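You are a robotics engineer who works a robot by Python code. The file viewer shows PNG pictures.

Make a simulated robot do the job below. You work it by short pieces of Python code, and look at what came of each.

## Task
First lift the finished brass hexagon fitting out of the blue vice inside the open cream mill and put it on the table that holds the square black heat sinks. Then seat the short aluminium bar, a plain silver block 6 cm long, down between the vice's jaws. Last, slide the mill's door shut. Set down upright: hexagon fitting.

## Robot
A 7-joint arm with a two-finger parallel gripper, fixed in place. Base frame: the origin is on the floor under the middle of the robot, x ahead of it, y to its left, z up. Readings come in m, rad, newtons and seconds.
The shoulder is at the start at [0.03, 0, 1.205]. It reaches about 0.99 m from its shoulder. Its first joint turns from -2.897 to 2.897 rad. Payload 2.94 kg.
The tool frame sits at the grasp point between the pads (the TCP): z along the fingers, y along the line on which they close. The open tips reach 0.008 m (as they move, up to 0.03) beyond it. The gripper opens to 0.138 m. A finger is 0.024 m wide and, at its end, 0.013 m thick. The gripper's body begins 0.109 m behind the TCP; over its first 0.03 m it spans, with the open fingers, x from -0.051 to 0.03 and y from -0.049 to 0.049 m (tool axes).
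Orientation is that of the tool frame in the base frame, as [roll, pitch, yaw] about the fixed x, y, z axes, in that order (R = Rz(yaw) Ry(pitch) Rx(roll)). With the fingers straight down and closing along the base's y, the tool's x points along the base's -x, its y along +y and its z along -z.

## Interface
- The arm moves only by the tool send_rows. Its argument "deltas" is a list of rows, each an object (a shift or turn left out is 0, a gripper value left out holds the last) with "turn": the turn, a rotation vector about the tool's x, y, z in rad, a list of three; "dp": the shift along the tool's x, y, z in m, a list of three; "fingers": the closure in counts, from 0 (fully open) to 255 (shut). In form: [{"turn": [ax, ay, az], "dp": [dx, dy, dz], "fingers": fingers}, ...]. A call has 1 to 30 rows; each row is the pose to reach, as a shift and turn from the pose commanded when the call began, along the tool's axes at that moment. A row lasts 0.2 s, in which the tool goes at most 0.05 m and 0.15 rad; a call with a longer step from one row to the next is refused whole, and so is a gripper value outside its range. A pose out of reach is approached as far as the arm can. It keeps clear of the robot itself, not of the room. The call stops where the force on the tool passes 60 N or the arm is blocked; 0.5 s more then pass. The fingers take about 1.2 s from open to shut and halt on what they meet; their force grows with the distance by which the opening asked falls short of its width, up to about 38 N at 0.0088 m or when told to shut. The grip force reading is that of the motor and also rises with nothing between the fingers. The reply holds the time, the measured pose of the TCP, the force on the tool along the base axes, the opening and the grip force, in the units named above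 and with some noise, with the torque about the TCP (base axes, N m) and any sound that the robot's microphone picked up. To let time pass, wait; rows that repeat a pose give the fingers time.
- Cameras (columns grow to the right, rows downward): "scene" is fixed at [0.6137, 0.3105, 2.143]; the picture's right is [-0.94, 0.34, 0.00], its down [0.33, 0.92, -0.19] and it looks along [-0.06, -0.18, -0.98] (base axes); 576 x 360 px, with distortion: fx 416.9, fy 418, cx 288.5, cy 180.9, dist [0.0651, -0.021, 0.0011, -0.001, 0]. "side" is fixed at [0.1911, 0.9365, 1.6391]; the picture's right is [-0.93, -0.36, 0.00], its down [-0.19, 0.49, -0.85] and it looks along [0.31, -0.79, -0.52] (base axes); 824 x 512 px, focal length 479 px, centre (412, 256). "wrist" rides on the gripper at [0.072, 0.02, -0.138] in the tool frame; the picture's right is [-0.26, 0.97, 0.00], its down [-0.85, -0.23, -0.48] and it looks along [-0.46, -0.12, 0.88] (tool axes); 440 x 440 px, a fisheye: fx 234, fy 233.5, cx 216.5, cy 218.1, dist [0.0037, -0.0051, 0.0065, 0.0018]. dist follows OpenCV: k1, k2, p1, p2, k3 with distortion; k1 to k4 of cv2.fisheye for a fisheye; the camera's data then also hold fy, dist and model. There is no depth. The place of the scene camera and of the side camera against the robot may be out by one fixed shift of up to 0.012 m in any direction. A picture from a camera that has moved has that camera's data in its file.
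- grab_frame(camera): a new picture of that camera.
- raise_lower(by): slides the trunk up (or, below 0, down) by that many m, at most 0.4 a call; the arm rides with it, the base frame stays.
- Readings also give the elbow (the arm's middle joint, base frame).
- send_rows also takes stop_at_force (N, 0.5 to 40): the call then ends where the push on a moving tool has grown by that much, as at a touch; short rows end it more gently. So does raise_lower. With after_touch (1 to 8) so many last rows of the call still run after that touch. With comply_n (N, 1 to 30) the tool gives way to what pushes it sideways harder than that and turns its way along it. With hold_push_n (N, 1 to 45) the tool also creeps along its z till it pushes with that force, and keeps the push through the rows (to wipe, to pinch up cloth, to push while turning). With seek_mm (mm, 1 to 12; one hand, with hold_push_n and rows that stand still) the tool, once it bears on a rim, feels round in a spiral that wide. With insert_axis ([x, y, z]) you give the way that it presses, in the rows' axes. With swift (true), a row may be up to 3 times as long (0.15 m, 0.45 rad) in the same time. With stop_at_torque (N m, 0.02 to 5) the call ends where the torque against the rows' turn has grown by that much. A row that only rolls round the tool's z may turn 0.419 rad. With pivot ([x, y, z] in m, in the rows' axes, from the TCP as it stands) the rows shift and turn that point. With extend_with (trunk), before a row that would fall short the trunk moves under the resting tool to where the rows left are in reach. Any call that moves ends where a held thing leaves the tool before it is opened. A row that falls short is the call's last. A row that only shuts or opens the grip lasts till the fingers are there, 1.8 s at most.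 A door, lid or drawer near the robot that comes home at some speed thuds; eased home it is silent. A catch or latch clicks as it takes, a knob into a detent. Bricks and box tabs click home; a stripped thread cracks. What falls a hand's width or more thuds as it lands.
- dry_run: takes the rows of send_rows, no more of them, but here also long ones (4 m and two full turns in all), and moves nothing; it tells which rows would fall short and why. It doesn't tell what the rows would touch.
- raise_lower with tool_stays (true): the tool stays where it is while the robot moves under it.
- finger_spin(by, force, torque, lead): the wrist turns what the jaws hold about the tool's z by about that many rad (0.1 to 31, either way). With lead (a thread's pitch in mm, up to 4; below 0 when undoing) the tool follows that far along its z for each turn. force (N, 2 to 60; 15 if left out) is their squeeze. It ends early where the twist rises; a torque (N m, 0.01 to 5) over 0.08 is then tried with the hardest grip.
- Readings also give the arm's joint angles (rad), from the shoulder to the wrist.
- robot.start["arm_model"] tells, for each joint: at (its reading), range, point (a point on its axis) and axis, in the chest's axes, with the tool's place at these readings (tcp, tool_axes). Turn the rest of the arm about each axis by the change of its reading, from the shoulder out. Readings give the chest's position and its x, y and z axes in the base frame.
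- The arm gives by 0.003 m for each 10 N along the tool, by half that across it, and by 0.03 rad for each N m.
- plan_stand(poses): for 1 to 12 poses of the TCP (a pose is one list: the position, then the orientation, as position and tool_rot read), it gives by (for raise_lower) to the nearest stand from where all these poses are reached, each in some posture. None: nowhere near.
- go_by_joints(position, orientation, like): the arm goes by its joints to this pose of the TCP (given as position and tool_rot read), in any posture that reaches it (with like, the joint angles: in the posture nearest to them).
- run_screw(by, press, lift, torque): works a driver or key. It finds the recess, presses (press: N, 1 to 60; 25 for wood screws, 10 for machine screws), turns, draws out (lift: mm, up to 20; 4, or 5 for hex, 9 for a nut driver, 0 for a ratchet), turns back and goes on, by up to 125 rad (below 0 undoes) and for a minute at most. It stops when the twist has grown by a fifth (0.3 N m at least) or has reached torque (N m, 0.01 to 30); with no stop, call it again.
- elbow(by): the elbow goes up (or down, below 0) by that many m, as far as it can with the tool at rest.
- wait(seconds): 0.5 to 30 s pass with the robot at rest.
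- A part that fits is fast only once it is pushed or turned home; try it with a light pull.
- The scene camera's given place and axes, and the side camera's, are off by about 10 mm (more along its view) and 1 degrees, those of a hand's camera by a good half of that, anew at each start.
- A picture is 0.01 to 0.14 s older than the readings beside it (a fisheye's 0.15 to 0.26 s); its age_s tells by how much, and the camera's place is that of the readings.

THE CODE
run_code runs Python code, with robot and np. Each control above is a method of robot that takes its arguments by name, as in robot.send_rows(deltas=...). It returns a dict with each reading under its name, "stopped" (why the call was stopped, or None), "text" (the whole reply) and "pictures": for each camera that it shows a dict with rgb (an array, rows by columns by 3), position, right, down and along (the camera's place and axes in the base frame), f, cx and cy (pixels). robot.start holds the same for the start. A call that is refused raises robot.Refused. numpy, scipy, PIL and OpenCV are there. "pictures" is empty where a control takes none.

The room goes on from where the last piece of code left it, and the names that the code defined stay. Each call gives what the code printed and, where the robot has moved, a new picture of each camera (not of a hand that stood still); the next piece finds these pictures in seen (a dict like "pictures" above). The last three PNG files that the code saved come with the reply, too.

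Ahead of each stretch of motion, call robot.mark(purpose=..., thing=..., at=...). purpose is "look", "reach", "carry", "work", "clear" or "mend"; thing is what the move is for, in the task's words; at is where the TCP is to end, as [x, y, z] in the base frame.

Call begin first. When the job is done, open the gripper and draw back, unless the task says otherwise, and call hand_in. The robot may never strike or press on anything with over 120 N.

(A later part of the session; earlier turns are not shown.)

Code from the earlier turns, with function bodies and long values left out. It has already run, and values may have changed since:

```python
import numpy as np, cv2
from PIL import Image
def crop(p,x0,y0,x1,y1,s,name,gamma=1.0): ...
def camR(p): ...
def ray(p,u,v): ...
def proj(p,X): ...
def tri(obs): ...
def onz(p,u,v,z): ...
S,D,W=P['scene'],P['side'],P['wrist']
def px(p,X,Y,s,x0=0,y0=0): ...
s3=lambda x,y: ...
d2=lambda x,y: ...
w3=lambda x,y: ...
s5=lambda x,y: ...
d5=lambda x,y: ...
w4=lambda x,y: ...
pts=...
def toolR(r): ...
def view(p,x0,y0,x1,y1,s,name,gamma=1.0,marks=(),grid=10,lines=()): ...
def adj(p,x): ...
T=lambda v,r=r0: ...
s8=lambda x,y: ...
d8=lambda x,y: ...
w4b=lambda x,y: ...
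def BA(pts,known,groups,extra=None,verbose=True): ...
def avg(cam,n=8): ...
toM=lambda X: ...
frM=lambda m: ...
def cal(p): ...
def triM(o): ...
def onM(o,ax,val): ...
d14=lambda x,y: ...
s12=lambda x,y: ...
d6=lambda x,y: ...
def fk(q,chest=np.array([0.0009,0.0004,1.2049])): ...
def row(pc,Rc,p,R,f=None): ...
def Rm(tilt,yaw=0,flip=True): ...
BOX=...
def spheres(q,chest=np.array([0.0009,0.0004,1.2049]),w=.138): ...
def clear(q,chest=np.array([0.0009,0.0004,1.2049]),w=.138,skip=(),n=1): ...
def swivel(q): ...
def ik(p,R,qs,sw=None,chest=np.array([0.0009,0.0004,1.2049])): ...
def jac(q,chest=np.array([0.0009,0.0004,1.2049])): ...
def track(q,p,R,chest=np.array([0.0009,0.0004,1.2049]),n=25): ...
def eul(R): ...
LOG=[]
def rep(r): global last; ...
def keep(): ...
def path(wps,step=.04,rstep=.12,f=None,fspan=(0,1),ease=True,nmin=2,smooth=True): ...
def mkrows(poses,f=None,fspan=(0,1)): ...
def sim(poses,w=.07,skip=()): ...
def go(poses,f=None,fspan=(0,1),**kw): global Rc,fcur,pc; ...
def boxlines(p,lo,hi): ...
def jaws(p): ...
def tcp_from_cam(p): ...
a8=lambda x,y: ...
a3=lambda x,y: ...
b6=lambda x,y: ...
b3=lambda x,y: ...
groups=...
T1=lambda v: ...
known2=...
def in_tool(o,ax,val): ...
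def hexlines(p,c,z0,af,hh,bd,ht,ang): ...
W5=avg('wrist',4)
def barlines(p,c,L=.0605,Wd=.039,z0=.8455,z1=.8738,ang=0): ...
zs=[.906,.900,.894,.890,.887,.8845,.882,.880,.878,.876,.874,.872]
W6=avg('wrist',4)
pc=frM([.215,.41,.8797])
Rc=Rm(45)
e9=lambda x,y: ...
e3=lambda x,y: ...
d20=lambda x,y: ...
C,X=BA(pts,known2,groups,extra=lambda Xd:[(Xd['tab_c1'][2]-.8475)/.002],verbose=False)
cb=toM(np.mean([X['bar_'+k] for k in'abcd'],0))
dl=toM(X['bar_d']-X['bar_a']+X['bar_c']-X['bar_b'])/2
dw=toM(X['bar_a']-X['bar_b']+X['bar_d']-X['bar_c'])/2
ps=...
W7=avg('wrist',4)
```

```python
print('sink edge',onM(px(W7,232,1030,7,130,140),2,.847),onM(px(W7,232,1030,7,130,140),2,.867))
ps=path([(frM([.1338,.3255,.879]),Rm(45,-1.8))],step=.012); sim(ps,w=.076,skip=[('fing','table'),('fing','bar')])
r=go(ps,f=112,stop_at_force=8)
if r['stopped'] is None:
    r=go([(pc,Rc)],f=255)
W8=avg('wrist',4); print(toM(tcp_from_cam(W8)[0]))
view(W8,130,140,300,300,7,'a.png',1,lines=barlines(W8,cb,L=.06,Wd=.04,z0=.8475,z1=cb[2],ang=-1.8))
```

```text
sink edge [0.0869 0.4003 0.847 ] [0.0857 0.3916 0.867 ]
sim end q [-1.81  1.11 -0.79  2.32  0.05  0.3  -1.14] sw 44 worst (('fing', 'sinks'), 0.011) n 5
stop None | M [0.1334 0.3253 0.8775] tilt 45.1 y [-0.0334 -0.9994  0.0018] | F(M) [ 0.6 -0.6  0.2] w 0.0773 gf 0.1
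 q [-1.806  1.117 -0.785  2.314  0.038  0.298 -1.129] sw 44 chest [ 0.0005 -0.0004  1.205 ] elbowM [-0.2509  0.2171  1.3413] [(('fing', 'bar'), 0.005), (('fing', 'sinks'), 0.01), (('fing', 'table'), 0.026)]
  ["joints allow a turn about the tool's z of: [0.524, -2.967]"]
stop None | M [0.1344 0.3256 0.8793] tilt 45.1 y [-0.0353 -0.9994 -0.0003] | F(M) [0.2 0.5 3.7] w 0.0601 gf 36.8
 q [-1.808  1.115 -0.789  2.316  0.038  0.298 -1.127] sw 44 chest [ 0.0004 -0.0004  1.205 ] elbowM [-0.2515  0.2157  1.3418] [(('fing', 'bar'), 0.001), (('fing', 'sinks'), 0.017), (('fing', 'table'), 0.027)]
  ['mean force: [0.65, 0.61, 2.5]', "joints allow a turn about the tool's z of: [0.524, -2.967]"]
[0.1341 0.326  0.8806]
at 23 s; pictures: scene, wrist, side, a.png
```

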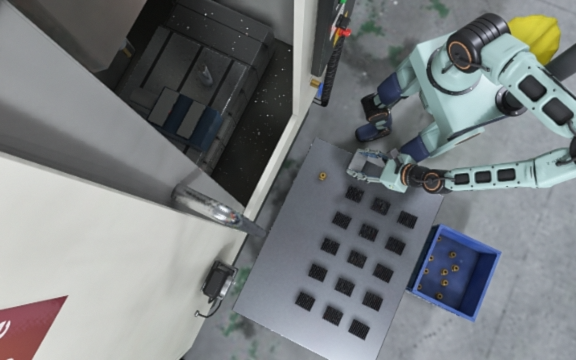

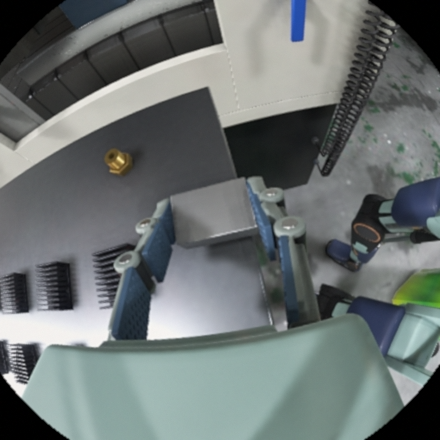

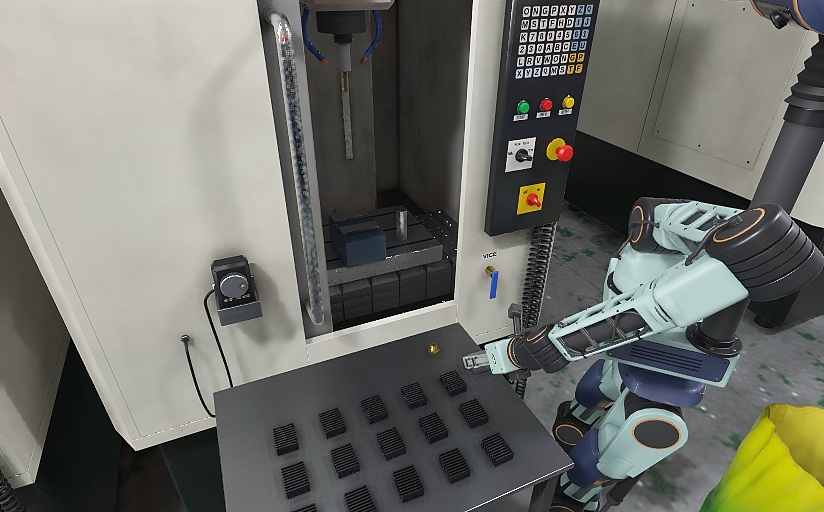

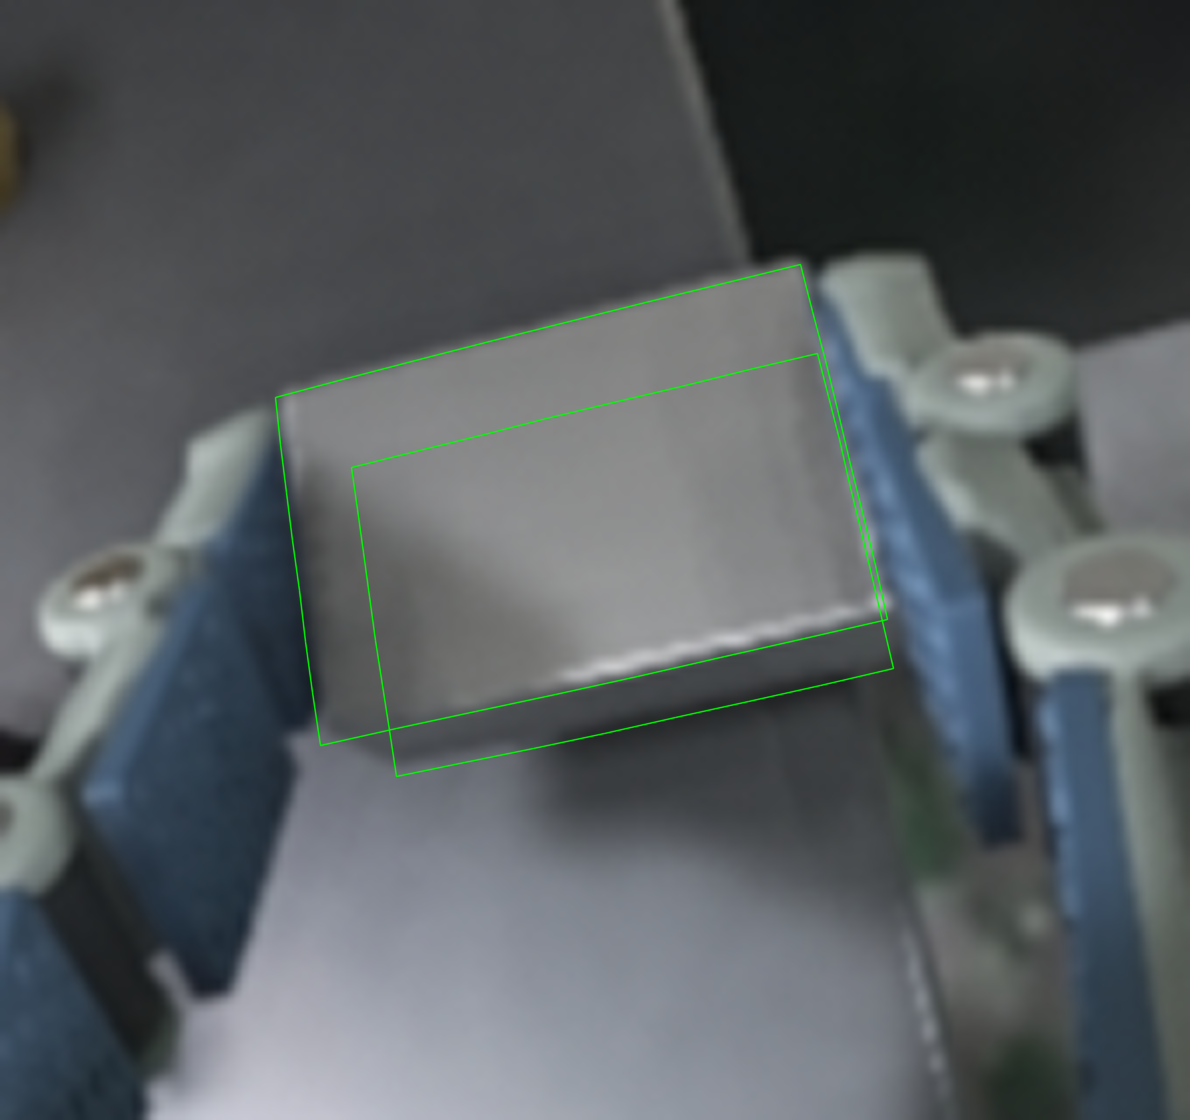

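```python
ps=path([(frM([.138,.330,.93]),Rm(45,-1.8)),(frM([.29,.425,1.015]),Rm(45,0)),(frM([.53,.45,1.072]),Rm(45,.3)),(frM([.655,.4505,1.066]),Rm(45,.3)),(frM([.6745,.4505,1.042]),Rm(45,.3))],step=.04)
q=np.array(last['joint angles'])
for p,R in ps:
    q=track(q,p,R,n=4)[-1]; print(toM(p),q.round(2),round(swivel(q)),clear(q,w=.06,n=2,skip=['bar']))
q=track(q,frM([.6745,.4505,1.0135]),Rm(45,.3))[-1]; print(round(swivel(q)),clear(q,w=.06,n=4))
print(robot.dry_run(deltas=mkrows(ps))['text'])
```

```text
[0.135  0.3268 0.8941] [-1.82  1.07 -0.82  2.33  0.02  0.31 -1.15] 43 [(('fing', 'sinks'), 0.027), (('fing', 'table'), 0.042)]
[0.1391 0.3304 0.923 ] [-1.84  1.   -0.89  2.36 -0.02  0.35 -1.18] 43 [(('fing', 'sinks'), 0.052), (('fing', 'table'), 0.071)]
[0.1627 0.3454 0.9438] [-1.79  0.96 -0.94  2.34 -0.07  0.35 -1.24] 43 [(('fing', 'sinks'), 0.071), (('fing', 'table'), 0.092)]
[0.1918 0.3636 0.9601] [-1.71  0.94 -0.98  2.31 -0.11  0.35 -1.3 ] 43 [(('fing', 'sinks'), 0.094), (('fing', 'table'), 0.108)]
[0.221  0.3818 0.9764] [-1.63  0.91 -1.01  2.26 -0.15  0.34 -1.36] 42 [(('fing', 'sinks'), 0.122), (('fing', 'table'), 0.125)]
[0.2501 0.4    0.9927] [-1.55  0.88 -1.03  2.2  -0.19  0.35 -1.42] 41 [(('fing', 'table'), 0.141), (('fing', 'sinks'), 0.151)]
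[0.2793 0.4181 1.0089] [-1.46  0.85 -1.03  2.14 -0.22  0.37 -1.49] 40 [(('fing', 'wallR'), 0.142), (('fing', 'handle'), 0.157)]
[0.3132 0.4274 1.0205] [-1.36  0.84 -1.02  2.08 -0.24  0.36 -1.54] 39 [(('fing', 'wallR'), 0.128), (('fing', 'handle'), 0.141)]
[0.3499 0.4312 1.0292] [-1.25  0.82 -1.    2.04 -0.26  0.35 -1.6 ] 38 [(('fing', 'wallR'), 0.114), (('fing', 'door'), 0.125)]
[0.3867 0.4351 1.038 ] [-1.14  0.81 -0.97  1.98 -0.27  0.34 -1.66] 37 [(('fing', 'wallR'), 0.106), (('fing', 'door'), 0.107)]
[0.4235 0.4389 1.0467] [-1.03  0.8  -0.94  1.91 -0.28  0.34 -1.72] 35 [(('fing', 'door'), 0.096), (('fing', 'wallR'), 0.108)]
[0.4603 0.4427 1.0555] [-0.91  0.79 -0.89  1.82 -0.29  0.35 -1.79] 34 [(('fing', 'door'), 0.093), (('hand', 'door'), 0.104)]
[0.4971 0.4466 1.0642] [-0.79  0.79 -0.83  1.73 -0.28  0.37 -1.85] 32 [(('fing', 'door'), 0.098), (('hand', 'door'), 0.098)]
[0.5341 0.4497 1.071 ] [-0.67  0.81 -0.77  1.63 -0.28  0.4  -1.92] 30 [(('hand', 'door'), 0.095), (('fing', 'vice'), 0.096)]
[0.572  0.4502 1.07  ] [-0.55  0.84 -0.71  1.53 -0.26  0.41 -1.98] 29 [(('fing', 'vice'), 0.081), (('wrist', 'door'), 0.089)]
[0.61   0.4503 1.0682] [-0.44  0.88 -0.65  1.41 -0.24  0.44 -2.04] 28 [(('fing', 'vice'), 0.076), (('wrist', 'door'), 0.085)]
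[0.6472 0.4505 1.065 ] [-0.33  0.94 -0.59  1.28 -0.23  0.47 -2.1 ] 27 [(('elbow', 'buttons'), 0.068), (('elbow', 'panel'), 0.069)]
[0.6673 0.4505 1.0508] [-0.28  0.99 -0.57  1.2  -0.21  0.47 -2.12] 27 [(('elbow', 'buttons'), 0.054), (('elbow', 'panel'), 0.054)]
[0.6745 0.4505 1.042 ] [-0.26  1.02 -0.56  1.17 -0.21  0.47 -2.12] 27 [(('elbow', 'panel'), 0.05), (('elbow', 'buttons'), 0.05)]
28 [(('fing', 'vice'), 0.022), (('elbow', 'panel'), 0.053), (('elbow', 'buttons'), 0.054), (('upper', 'buttons'), 0.063)]
every row is in reach
at 23 s; pictures: scene, wrist, side
```

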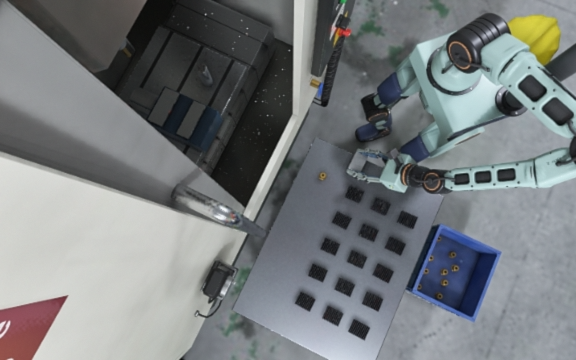

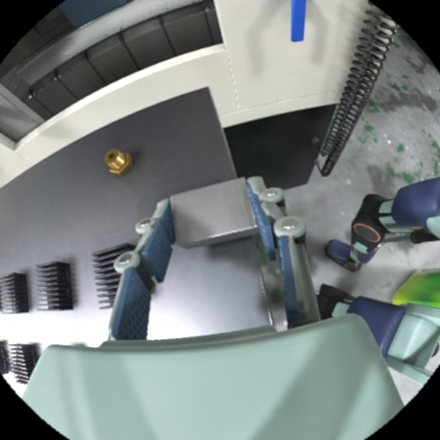

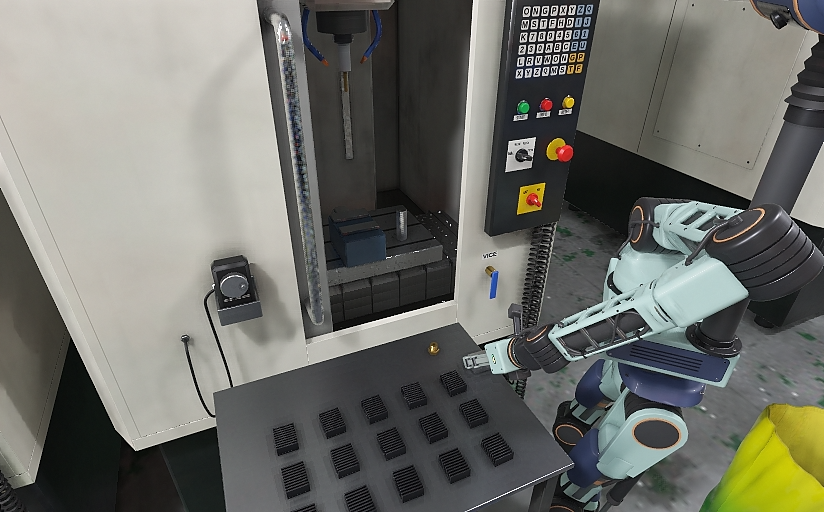

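```python
robot.mark(purpose='carry',thing='short aluminium bar',at=frM([.6745,.4505,1.0135]).tolist())
pt8,Rt8=tcp_from_cam(W8)
r=go(ps)
W9=avg('wrist',5); pt9,Rt9=tcp_from_cam(W9); print(toM(pt9))
def jaws(p): return boxlines(p,[.619,.396,.989],[.659,.506,.989])+boxlines(p,[.707,.396,.989],[.754,.506,.989])
i1=view(W9,130,120,300,300,7,'a.png',.7,lines=jaws(W9))
view(W9,130,120,300,300,7,'b.png',.7)
```

```text
stop None | M [0.6744 0.4501 1.0409] tilt 44.9 y [ 0.0069 -1.     -0.0025] | F(M) [-0.9 -0.1 -1.8] w 0.0601 gf 36.9
 q [-0.248  1.016 -0.548  1.169 -0.222  0.475 -2.119] sw 26 chest [ 0.0007 -0.0005  1.2049] elbowM [0.2036 0.2887 1.3686] [(('elbow', 'panel'), 0.046), (('elbow', 'buttons'), 0.046), (('fing', 'vice'), 0.05)]
  ["joints allow a turn about the tool's z of: [5.934, -1.222]"]
[0.6746 0.4501 1.0429]
at 27 s; pictures: scene, wrist, side, a.png, b.png
```

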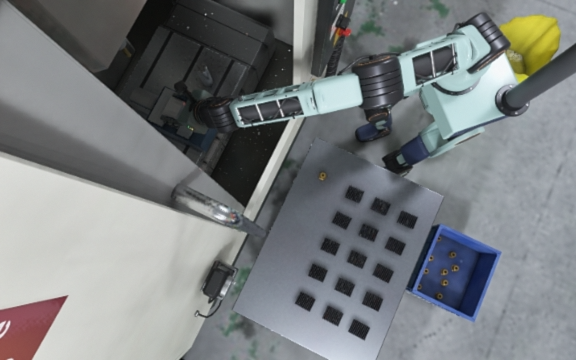

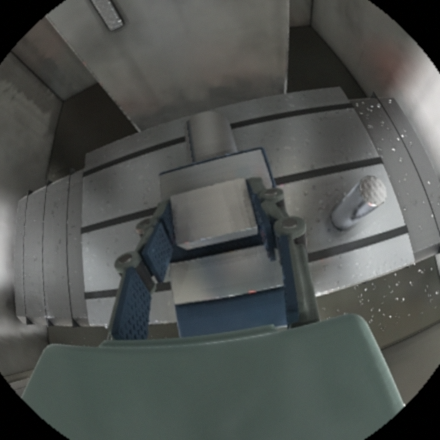

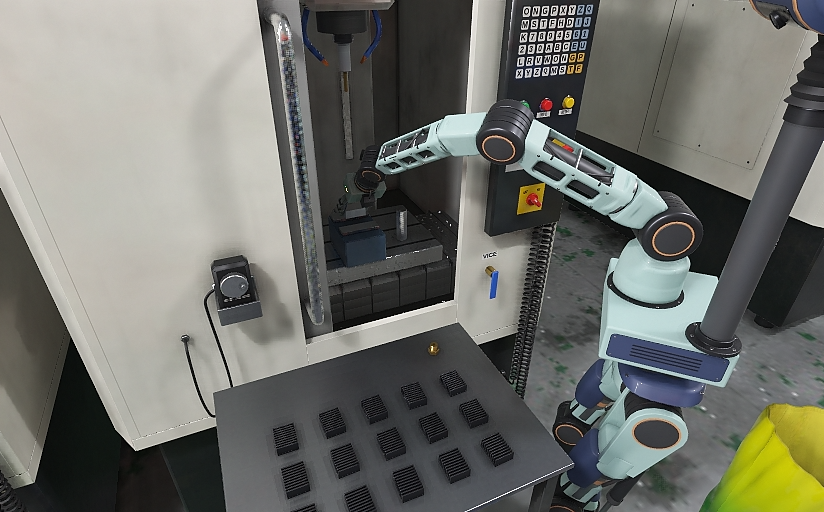

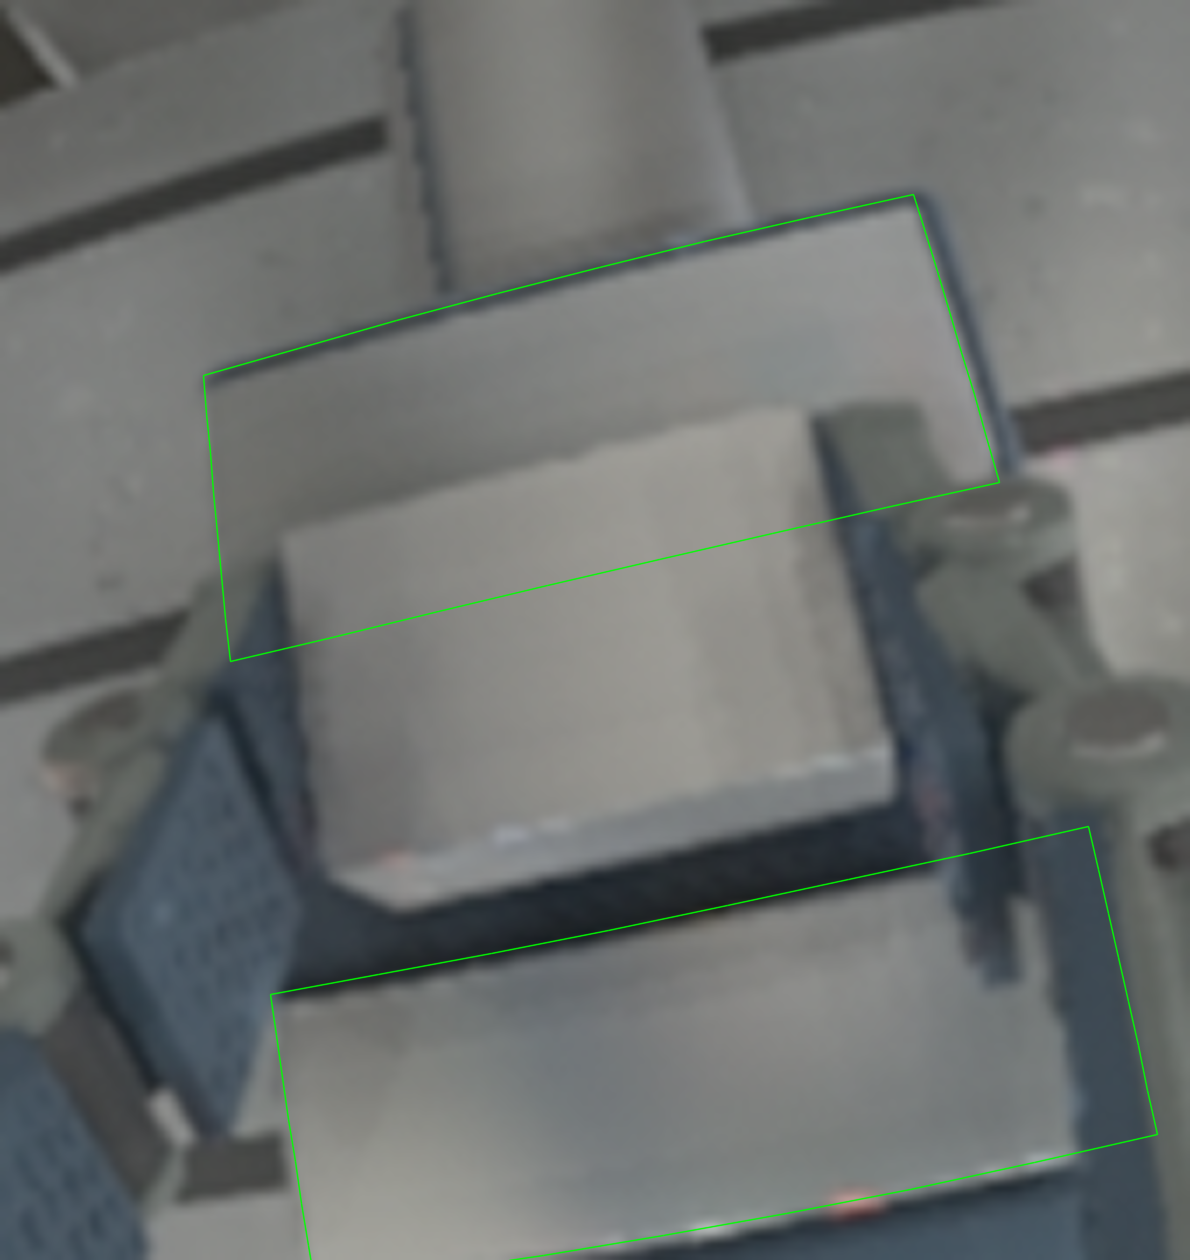

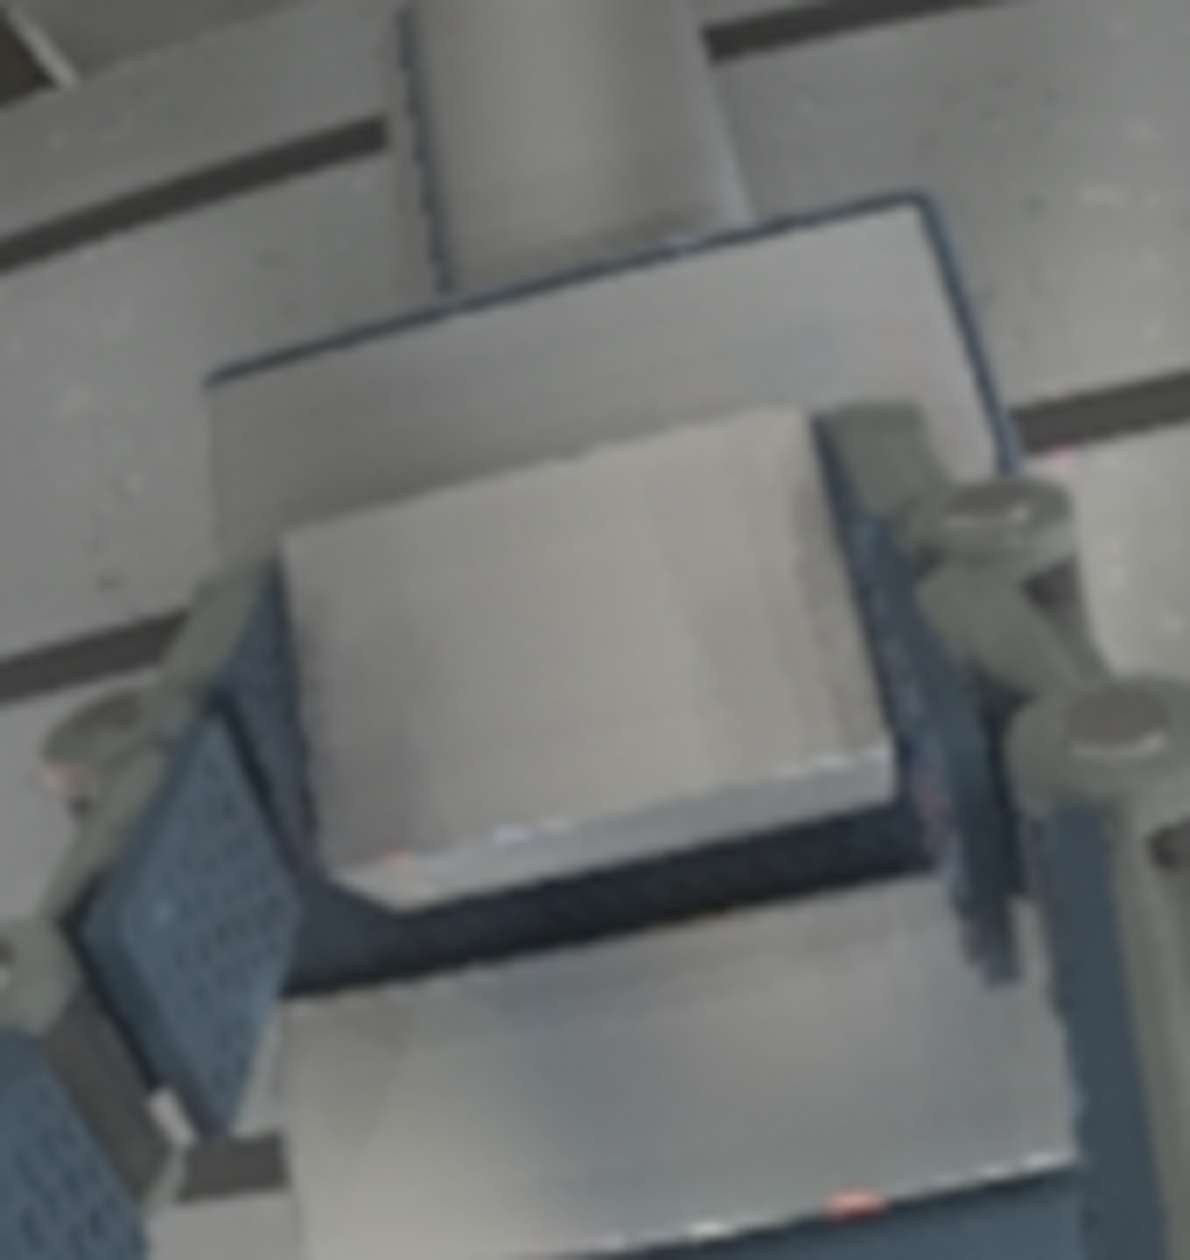

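```python
g7=lambda x,y:px(W9,x,y,7,130,120)
zb=toM(pt9)[2]-(toM(pt8)[2]-.8475); zt=zb+.0255
print('bar top',[onM(g7(*c),2,zt) for c in((280,537),(803,403),(890,745),(322,874))])
print('bar bottom front',[onM(g7(*c),2,zb) for c in((398,912),(895,797))])
print('jawF inner',[onM(g7(*c),2,.989) for c in((280,1002),(600,940),(930,873))])
print('jawR outer',[onM(g7(*c),2,.989) for c in((208,388),(918,205))])
```

```text
bar top [array([0.7024, 0.4801, 1.0354]), array([0.7031, 0.4204, 1.0354]), array([0.6644, 0.4198, 1.0354]), array([0.6636, 0.4801, 1.0354])]
bar bottom front [array([0.6628, 0.48  , 1.0099]), array([0.6641, 0.4198, 1.0099])]
jawF inner [array([0.6577, 0.5048, 0.989 ]), array([0.6579, 0.4601, 0.989 ]), array([0.6575, 0.417 , 0.989 ])]
jawR outer [array([0.7515, 0.5054, 0.989 ]), array([0.7519, 0.3958, 0.989 ])]
at 27 s; pictures: none, as the robot has not moved
```

```python
zs=[1.037,1.032,1.027,1.023,1.020,1.0175,1.015,1.013,1.011,1.009,1.007,1.005]
ps=[(frM([.673,.451,z]),Rm(45,-.3)) for z in zs]
r=go(ps,stop_at_force=5)
W10=avg('wrist',5); pt10,Rt10=tcp_from_cam(W10); print(toM(pt10))
view(W10,130,120,300,300,7,'a.png',.7)
D10=avg('side',4); view(D10,320,185,400,265,14,'b.png',0.6)
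```

```text
stop stopped in row 10: the force on the tool changed by as much as was asked; the commanded pose now lies on the row's line, as far along as the tool got | M [0.6732 0.4507 1.014 ] tilt 45.1 y [-0.0045 -1.     -0.0011] | F(M) [ 0.9 -0.5  0.8] w 0.0601 gf 36.9
 q [-0.264  1.066 -0.565  1.171 -0.229  0.443 -2.066] sw 28 chest [ 0.0004 -0.0004  1.2049] elbowM [0.2029 0.2966 1.3531] [(('fing', 'vice'), 0.022), (('elbow', 'panel'), 0.052), (('elbow', 'buttons'), 0.053)]
  ["joints allow a turn about the tool's z of: [5.934, -1.396]", "stopped in row 10: the force on the tool changed by as much as was asked; the commanded pose now lies on the row's line, as far along as the tool got"]
[0.6744 0.4518 1.016 ]
at 30 s; pictures: scene, wrist, side, a.png, b.png
```

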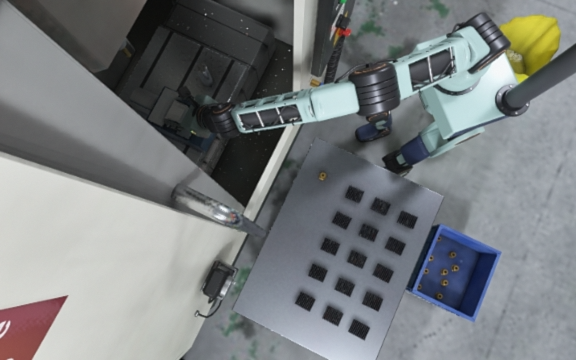

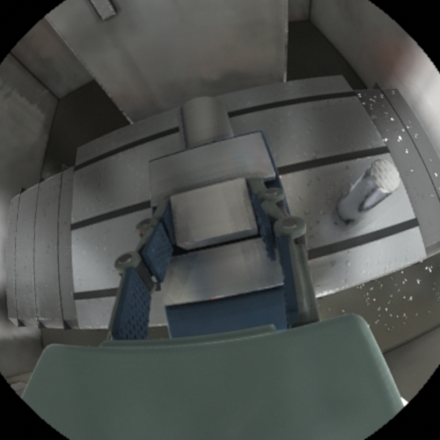

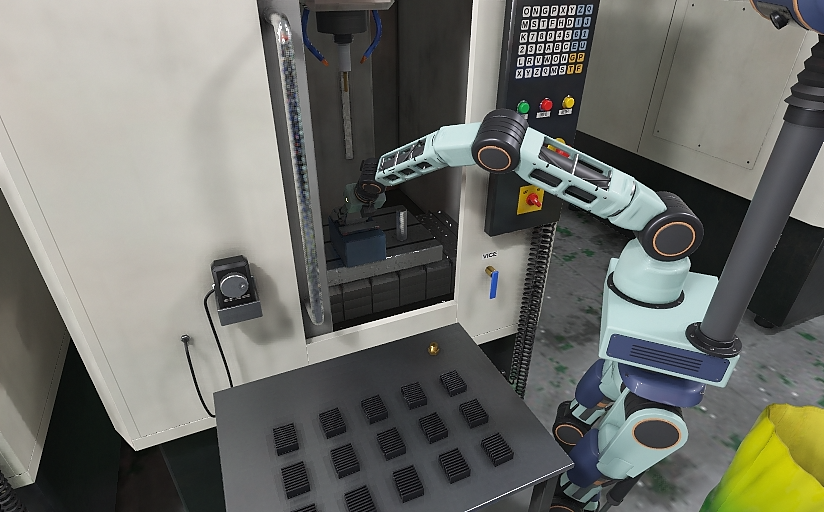

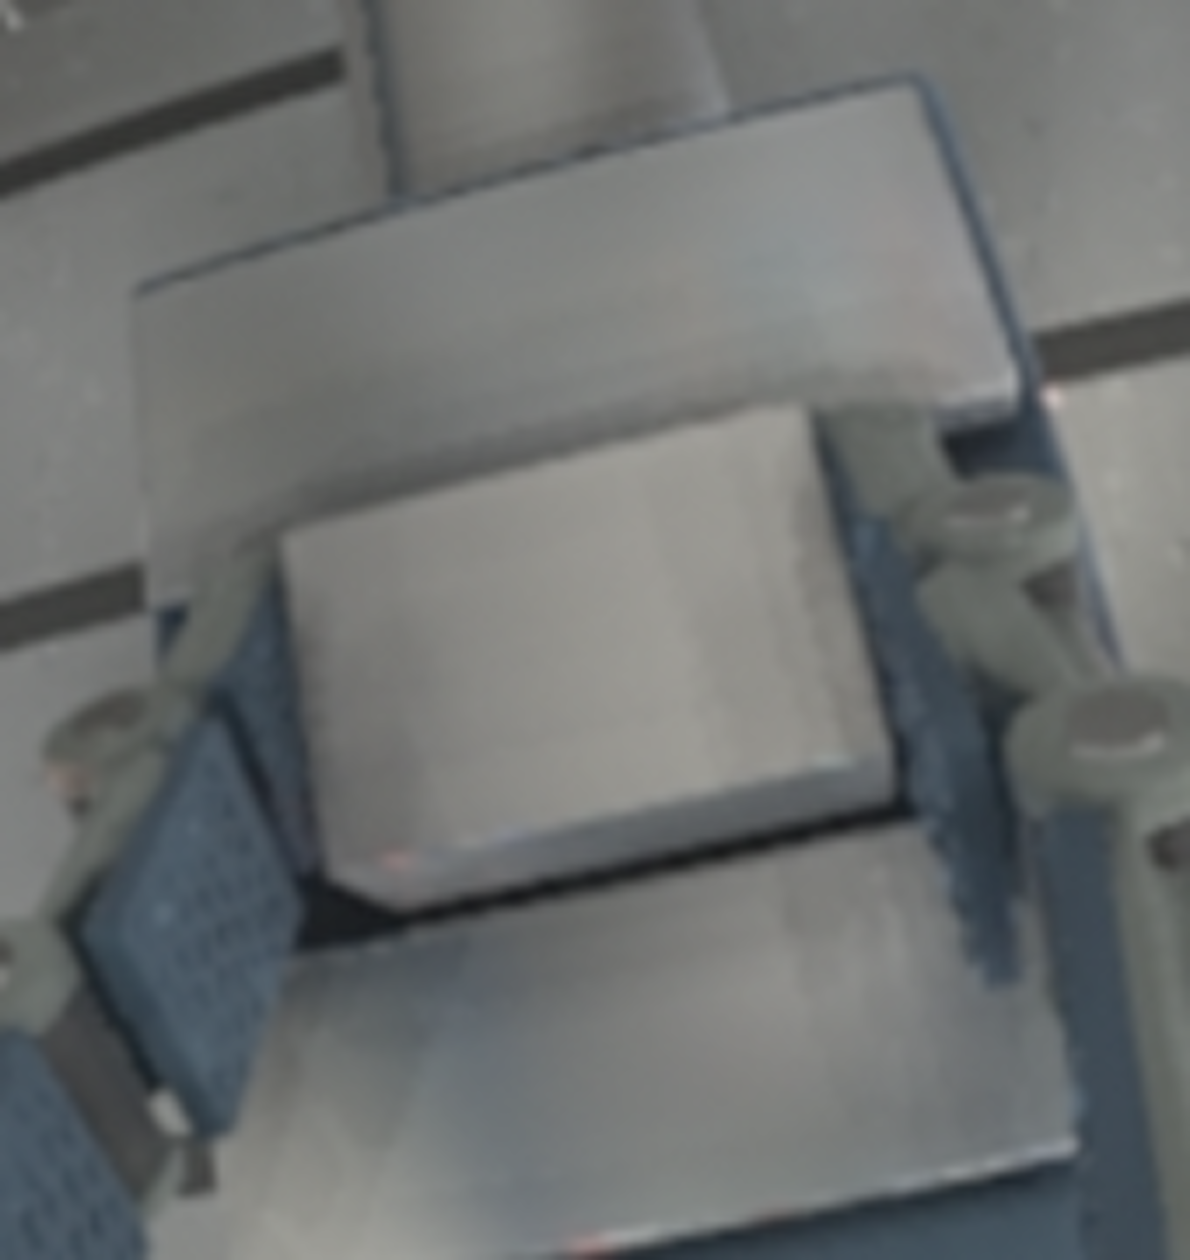

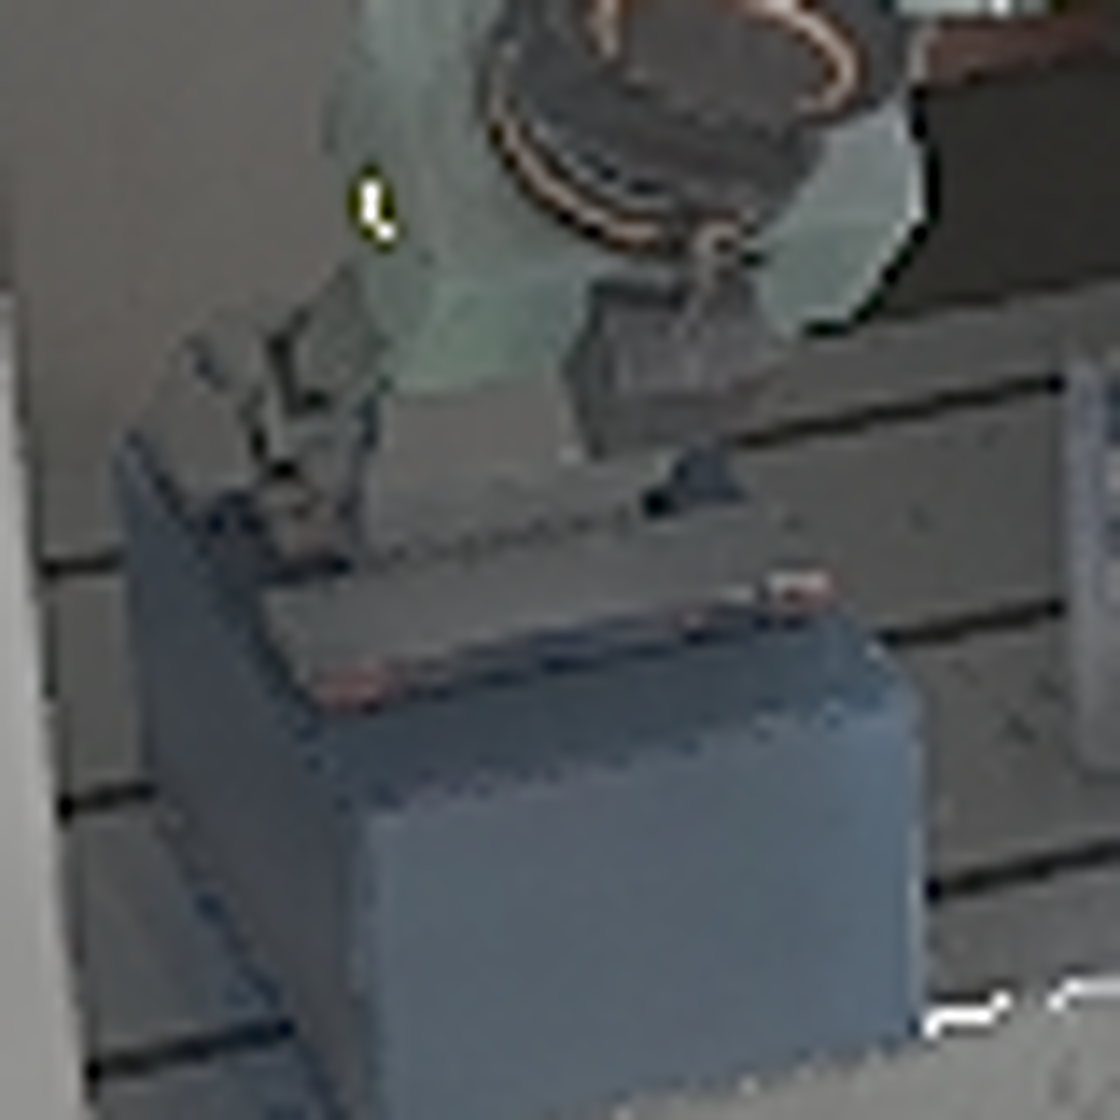

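```python
pc=frM([.673,.451,1.0137]); Rc=Rm(45,-.3)
print('door edge',triM([s5(628,935),d5(165,805),b3(513,760),e3(252,441)]))
print('handle top root',triM([d6(125,100),s3(535,578)]))
print('handle bot',triM([d2(636,640),w3(868,692),b3(388,905)]))
for a in(.305,.315,.325):
    print(a,[onM(o,0,a) for o in(d6(225,300),d6(305,1000),d5(75,600),s3(690,655),s3(770,692),w3(900,760),w3(940,850),b3(100,920))])
def segd(a0,a1,b0,b1):
    A=np.linspace(a0,a1,25);B=np.linspace(b0,b1,25); return np.linalg.norm(A[:,None]-B[None],axis=2).min()
pole=(np.array([-.075,.13,1.07]),np.array([-.07,.13,1.6]))
def poled(q):
    J=fk(q)[2]; return round(min(segd(J[1],J[3],*pole),segd(J[3],J[5],*pole)),3)
print('pole dist seen',[poled(np.array(r['joint angles'])) for r in LOG])
BOX['handle']=([.302,.634,.95],[.40,.664,1.57])
for z,t,yw in((1.2,70,0),(1.3,70,0),(1.3,60,0),(1.2,70,-15),(1.3,70,-15),(1.1,60,-15)):
    q=np.array(last['joint angles']); print('--',z,t,yw)
    for m,tt,yy in(([.64,.451,1.06],45,0),([.34,.47,(1.06+z)/2],55,0),([.24,.56,z],t,yw),([.24,.66,z],t,yw),([.305,.649,z],t,yw),([.305,.45,z],t,yw),([.305,.30,z],t,yw),([.23,.32,z+.02],t,yw)):
        q=track(q,frM(m),Rm(tt,yy),n=12)[-1]
        if m[0]<.31: print(m,q.round(2),round(swivel(q)),poled(q),clear(q,w=.06,skip=[('fing','handle')]))
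```

```text
door edge (array([0.4058, 0.6026, 0.8333]), [0.0018, 0.0031, 0.0033, 0.0025])
handle top root (array([0.4002, 0.6564, 1.5553]), [0.0013, 0.0013])
handle bot (array([0.3127, 0.6539, 0.9566]), [0.0008, 0.0051, 0.0059])
0.305 [array([0.305 , 0.6531, 1.5149]), array([0.305 , 0.654 , 1.3182]), array([0.305 , 0.6551, 1.0442]), array([0.305 , 0.6554, 1.6175]), array([0.305 , 0.6541, 1.1976]), array([0.305 , 0.6427, 1.0973]), array([0.305 , 0.6428, 1.2109]), array([ 0.305 ,  2.9976, -0.4662])]
0.315 [array([0.315 , 0.6513, 1.5135]), array([0.315 , 0.6523, 1.3145]), array([0.315 , 0.6534, 1.0371]), array([0.315 , 0.6555, 1.5557]), array([0.315 , 0.654 , 1.0882]), array([0.315 , 0.6606, 1.0744]), array([0.315 , 0.6607, 1.1936]), array([0.315 , 0.1448, 1.5111])]
0.325 [array([0.325 , 0.6496, 1.512 ]), array([0.325 , 0.6505, 1.3107]), array([0.325 , 0.6516, 1.0301]), array([0.325 , 0.6555, 1.4939]), array([0.325 , 0.654 , 0.9787]), array([0.325 , 0.6786, 1.0516]), array([0.325 , 0.6786, 1.1763]), array([ 0.325 , -2.708 ,  3.4884])]
pole dist seen [np.float64(0.136), np.float64(0.167), np.float64(0.167), np.float64(0.167), np.float64(0.167), np.float64(0.108), np.float64(0.112), np.float64(0.112), np.float64(0.074), np.float64(0.082), np.float64(0.082), np.float64(0.167), np.float64(0.167)]
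-- 1.2 70 0
[0.24, 0.56, 1.2] [-1.58  1.01 -1.2   1.59 -0.38  0.92 -1.43] 53 0.115 [(('fing', 'wallL'), 0.152)]
[0.24, 0.66, 1.2] [-1.31  1.15 -1.09  1.07 -0.3   1.15 -1.52] 55 0.143 [(('fing', 'wallL'), 0.135)]
[0.305, 0.649, 1.2] [-1.24  1.13 -1.1   1.15 -0.32  1.02 -1.54] 54 0.148 [(('fing', 'wallL'), 0.07)]
[0.305, 0.45, 1.2] [-1.71  0.94 -1.39  2.01 -0.48  0.61 -1.38] 54 0.1 [(('fing', 'door'), 0.138)]
[0.305, 0.3, 1.2] [-2.03  0.95 -1.7   2.49 -0.59  0.37 -1.33] 58 0.055 [(('fing', 'panel'), 0.045)]
[0.23, 0.32, 1.22] [-2.27  0.9  -1.71  2.4  -0.5   0.67 -1.37] 56 0.016 [(('fing', 'buttons'), 0.105)]
-- 1.3 70 0
[0.24, 0.56, 1.3] [-1.58  0.85 -1.23  1.48 -0.47  1.06 -1.55] 48 0.117 [(('fing', 'wallL'), 0.152)]
[0.24, 0.66, 1.3] [-1.26  1.03 -1.08  0.92 -0.35  1.28 -1.66] 52 0.147 [(('fing', 'wallL'), 0.135)]
[0.305, 0.649, 1.3] [-1.2   1.   -1.09  1.01 -0.36  1.15 -1.68] 51 0.152 [(('fing', 'wallL'), 0.07)]
[0.305, 0.45, 1.3] [-1.78  0.72 -1.48  1.9  -0.62  0.79 -1.48] 46 0.094 [(('fing', 'door'), 0.138)]
[0.305, 0.3, 1.3] [-2.27  0.72 -2.    2.35 -0.75  0.63 -1.47] 46 0.017 [(('fing', 'panel'), 0.045)]
[0.23, 0.32, 1.32] [-2.45  0.75 -1.97  2.26 -0.62  0.88 -1.52] 50 0.013 [(('fing', 'buttons'), 0.105)]
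-- 1.3 60 0
[0.24, 0.56, 1.3] [-1.5   0.74 -1.15  1.41 -0.39  1.13 -1.65] 42 0.126 [(('hand', 'handle'), 0.147)]
[0.24, 0.66, 1.3] [-1.17  0.97 -1.    0.82 -0.25  1.36 -1.76] 48 0.153 [(('cam', 'handle'), 0.125)]
[0.305, 0.649, 1.3] [-1.1   0.94 -1.    0.89 -0.26  1.24 -1.8 ] 46 0.158 [(('cam', 'handle'), 0.06)]
[0.305, 0.45, 1.3] [-1.74  0.54 -1.41  1.82 -0.57  0.9  -1.6 ] 35 0.104 [(('fing', 'door'), 0.137)]
[0.305, 0.3, 1.3] [-2.42  0.55 -2.14  2.26 -0.67  0.76 -1.63] 34 0.004 [(('fing', 'panel'), 0.045)]
[0.23, 0.32, 1.32] [-2.54  0.61 -2.08  2.18 -0.55  0.97 -1.64] 41 0.019 [(('fing', 'buttons'), 0.104)]
-- 1.2 70 -15
[0.24, 0.56, 1.2] [-1.4   1.1  -1.14  1.28 -0.29  1.29 -1.42] 55 0.134 [(('fing', 'wallL'), 0.14)]
[0.24, 0.66, 1.2] [-0.99  1.35 -1.05  0.38 -0.21  1.71 -1.54] 59 0.163 [(('fing', 'wallL'), 0.123)]
[0.305, 0.649, 1.2] [-0.99  1.3  -1.06  0.59 -0.22  1.52 -1.55] 58 0.163 [(('fing', 'wallL'), 0.058)]
[0.305, 0.45, 1.2] [-1.55  0.98 -1.27  1.77 -0.38  0.95 -1.37] 54 0.12 [(('fing', 'door'), 0.128)]
[0.305, 0.3, 1.2] [-1.87  0.89 -1.53  2.29 -0.5   0.71 -1.28] 54 0.08 [(('fing', 'panel'), 0.055)]
[0.23, 0.32, 1.22] [-2.06  0.87 -1.54  2.2  -0.43  0.95 -1.31] 53 0.051 [(('fing', 'buttons'), 0.115)]
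-- 1.3 70 -15
[0.24, 0.56, 1.3] [-1.37  0.98 -1.16  1.15 -0.36  1.41 -1.55] 53 0.138 [(('fing', 'wallL'), 0.14)]
[0.24, 0.66, 1.3] [-1.18  1.12 -1.07  0.76 -0.27  1.59 -1.63] 55 0.153 [(('fing', 'wallL'), 0.137)]
[0.305, 0.649, 1.3] [-0.91  1.2  -1.06  0.41 -0.26  1.65 -1.71] 57 0.165 [(('fing', 'wallL'), 0.059)]
[0.305, 0.45, 1.3] [-1.57  0.81 -1.34  1.66 -0.48  1.1  -1.49] 49 0.119 [(('fing', 'door'), 0.128)]
[0.305, 0.3, 1.3] [-2.03  0.69 -1.75  2.16 -0.66  0.92 -1.39] 45 0.058 [(('fing', 'panel'), 0.055)]
[0.23, 0.32, 1.32] [-2.19  0.72 -1.75  2.07 -0.57  1.14 -1.43] 48 0.033 [(('fing', 'buttons'), 0.115)]
-- 1.1 60 -15
[0.24, 0.56, 1.1] [-1.35  1.13 -1.03  1.34 -0.16  1.17 -1.37] 51 0.138 [(('hand', 'handle'), 0.131)]
[0.24, 0.66, 1.1] [-1.03  1.36 -0.96  0.58 -0.1   1.54 -1.44] 54 0.161 [(('fing', 'wallL'), 0.122)]
[0.305, 0.649, 1.1] [-0.99  1.33 -0.97  0.7  -0.11  1.4  -1.48] 53 0.163 [(('fing', 'wallL'), 0.057)]
[0.305, 0.45, 1.1] [-1.46  1.01 -1.14  1.81 -0.23  0.83 -1.37] 51 0.129 [(('fing', 'door'), 0.127)]
[0.305, 0.3, 1.1] [-1.71  0.92 -1.34  2.32 -0.32  0.54 -1.3 ] 51 0.101 [(('fing', 'panel'), 0.054)]
[0.23, 0.32, 1.12] [-1.92  0.88 -1.36  2.27 -0.27  0.78 -1.28] 49 0.071 [(('fing', 'buttons'), 0.114)]
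at 30 s; pictures: none, as the robot has not moved
```

```python
RH=Rm(60,-10)
ps=path([(frM([.655,.451,1.06]),Rm(45,-.3)),(frM([.50,.451,1.085]),Rm(47,0)),(frM([.30,.47,1.10]),Rm(53,-2)),(frM([.225,.58,1.11]),Rm(59,-8)),(frM([.245,.663,1.115]),RH)],step=.042)
q=np.array(last['joint angles'])
for p,R in ps:
    q=track(q,p,R,n=4)[-1]; print(toM(p),q.round(2),round(swivel(q)),poled(q),clear(q,w=.08,n=2,skip=['bar']))
t=robot.dry_run(deltas=mkrows(ps))['text']; print(t)
```

```text
[0.667  0.451  1.0291] [-0.28  1.03 -0.57  1.2  -0.23  0.46 -2.07] 28 0.167 [(('fing', 'vice'), 0.037), (('elbow', 'buttons'), 0.056)]
[0.6503 0.451  1.054 ] [-0.32  0.96 -0.59  1.26 -0.24  0.47 -2.07] 27 0.167 [(('fing', 'vice'), 0.062), (('elbow', 'buttons'), 0.066)]
[0.6144 0.451  1.0665] [-0.43  0.9  -0.65  1.39 -0.26  0.44 -2.01] 28 0.167 [(('fing', 'vice'), 0.075), (('wrist', 'door'), 0.083)]
[0.5737 0.451  1.0731] [-0.56  0.85 -0.72  1.52 -0.29  0.41 -1.94] 30 0.167 [(('fing', 'vice'), 0.083), (('wrist', 'door'), 0.087)]
[0.533  0.451  1.0797] [-0.7   0.81 -0.8   1.64 -0.31  0.4  -1.87] 31 0.167 [(('hand', 'door'), 0.093), (('wrist', 'door'), 0.103)]
[0.4922 0.4521 1.0852] [-0.85  0.79 -0.88  1.73 -0.33  0.4  -1.8 ] 33 0.166 [(('fing', 'door'), 0.081), (('hand', 'door'), 0.092)]
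[0.4512 0.4556 1.0887] [-1.    0.79 -0.95  1.8  -0.34  0.42 -1.72] 36 0.163 [(('fing', 'door'), 0.069), (('hand', 'door'), 0.093)]
[0.4103 0.4595 1.0917] [-1.14  0.8  -1.01  1.85 -0.34  0.45 -1.64] 38 0.156 [(('fing', 'door'), 0.067), (('fing', 'handle'), 0.098)]
[0.3693 0.4634 1.0948] [-1.27  0.81 -1.06  1.89 -0.34  0.5  -1.57] 40 0.147 [(('fing', 'door'), 0.078), (('fing', 'handle'), 0.094)]
[0.3283 0.4673 1.0979] [-1.39  0.82 -1.09  1.91 -0.33  0.57 -1.5 ] 41 0.137 [(('fing', 'handle'), 0.09), (('fing', 'door'), 0.099)]
[0.294  0.4824 1.101 ] [-1.46  0.86 -1.09  1.87 -0.31  0.66 -1.45] 43 0.129 [(('fing', 'handle'), 0.083), (('fing', 'door'), 0.116)]
[0.2697 0.5145 1.104 ] [-1.45  0.92 -1.06  1.73 -0.28  0.8  -1.43] 44 0.13 [(('fing', 'handle'), 0.064), (('fing', 'door'), 0.126)]
[0.2465 0.5485 1.1071] [-1.43  1.   -1.03  1.56 -0.25  0.94 -1.41] 46 0.132 [(('fing', 'handle'), 0.058), (('hand', 'handle'), 0.134)]
[0.2307 0.5838 1.1101] [-1.37  1.08 -1.    1.36 -0.22  1.09 -1.41] 48 0.137 [(('fing', 'handle'), 0.065), (('fing', 'wallL'), 0.14)]
[0.2354 0.623  1.1126] [-1.26  1.16 -0.97  1.11 -0.19  1.21 -1.43] 49 0.147 [(('fing', 'handle'), 0.061), (('fing', 'wallL'), 0.13)]
[0.2421 0.651  1.1143] [-1.16  1.23 -0.95  0.89 -0.18  1.32 -1.46] 50 0.154 [(('fing', 'handle'), 0.064), (('fing', 'wallL'), 0.122)]
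[0.245 0.663 1.115] [-1.1   1.27 -0.94  0.77 -0.17  1.38 -1.47] 51 0.157 [(('fing', 'handle'), 0.068), (('fing', 'wallL'), 0.119)]
every row is in reach
at 30 s; pictures: scene, wrist, side
```

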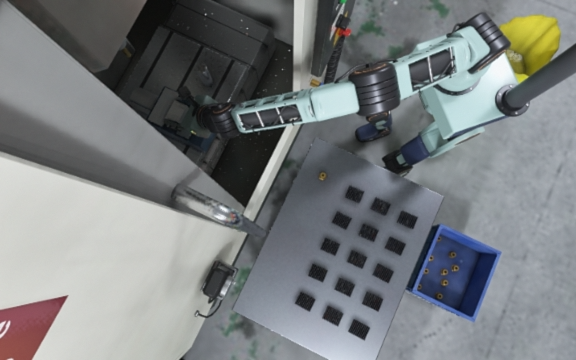

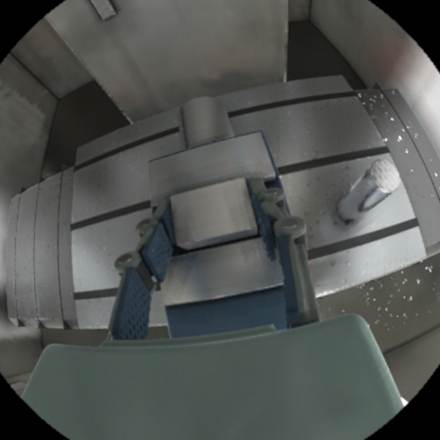

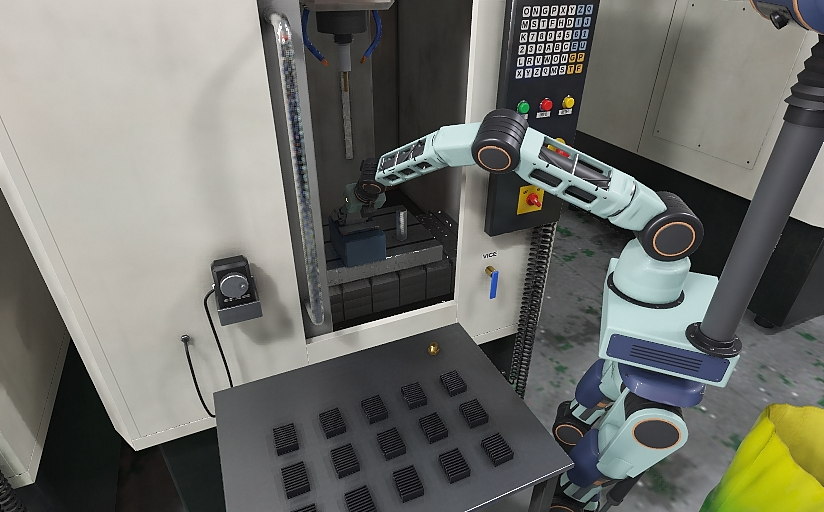

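```python
robot.mark(purpose='clear',thing='short aluminium bar',at=frM([.65,.451,1.055]).tolist())
r=go([(pc,Rc)],f=106)
W11=avg('wrist',3); view(W11,130,120,300,300,6,'a.png',.7)
assert r['grip_width']>.075
robot.mark(purpose='reach',thing="mill's door handle",at=frM([.304,.655,1.10]).tolist())
r=go(ps)
W12=avg('wrist',4); D12=avg('side',4); S12=avg('scene',6)
i1=view(D12,320,195,400,275,10,None,0.6); i2=view(S12,140,75,220,155,10,None,0.6); Image.fromarray(np.hstack([i1,i2])).save('b.png')
hl=lambda p,a,b,rr=.0135:[proj(cal(p),frM(np.linspace([a,b+s*rr,1.0],[a,b+s*rr,1.45],30))) for s in(-1,1)]
view(W12,0,0,440,440,3,'c.png',1,lines=hl(W12,.314,.653))
```

```text
stop None | M [0.673  0.4507 1.0138] tilt 45.1 y [-0.0045 -1.     -0.0011] | F(M) [ 0.4 -0.2  0.6] w 0.08 gf 0.1
 q [-0.264  1.066 -0.565  1.171 -0.229  0.443 -2.066] sw 28 chest [ 0.0005 -0.0004  1.2049] elbowM [0.2029 0.2966 1.3531] [(('fing', 'vice'), 0.022), (('elbow', 'panel'), 0.052), (('elbow', 'buttons'), 0.054)]
  ['mean force: [0.25, -0.3, -0.19]', "joints allow a turn about the tool's z of: [5.934, -1.396]"]
stop None | M [0.2451 0.6611 1.1144] tilt 59.6 y [-0.1723 -0.9851  0.0003] | F(M) [ 1.1  0.1 -0.2] w 0.08 gf 0.0
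 q [-1.1    1.264 -0.923  0.778 -0.183  1.377 -1.464] sw 50 chest [ 0.0003 -0.0004  1.2053] elbowM [-0.0605  0.3601  1.2939] [(('fing', 'handle'), 0.066), (('fing', 'wallL'), 0.118), (('cam', 'handle'), 0.121)]
  ["joints allow a turn about the tool's z of: [4.712, -1.745]"]
at 34 s; pictures: scene, wrist, side, a.png, b.png, c.png
```

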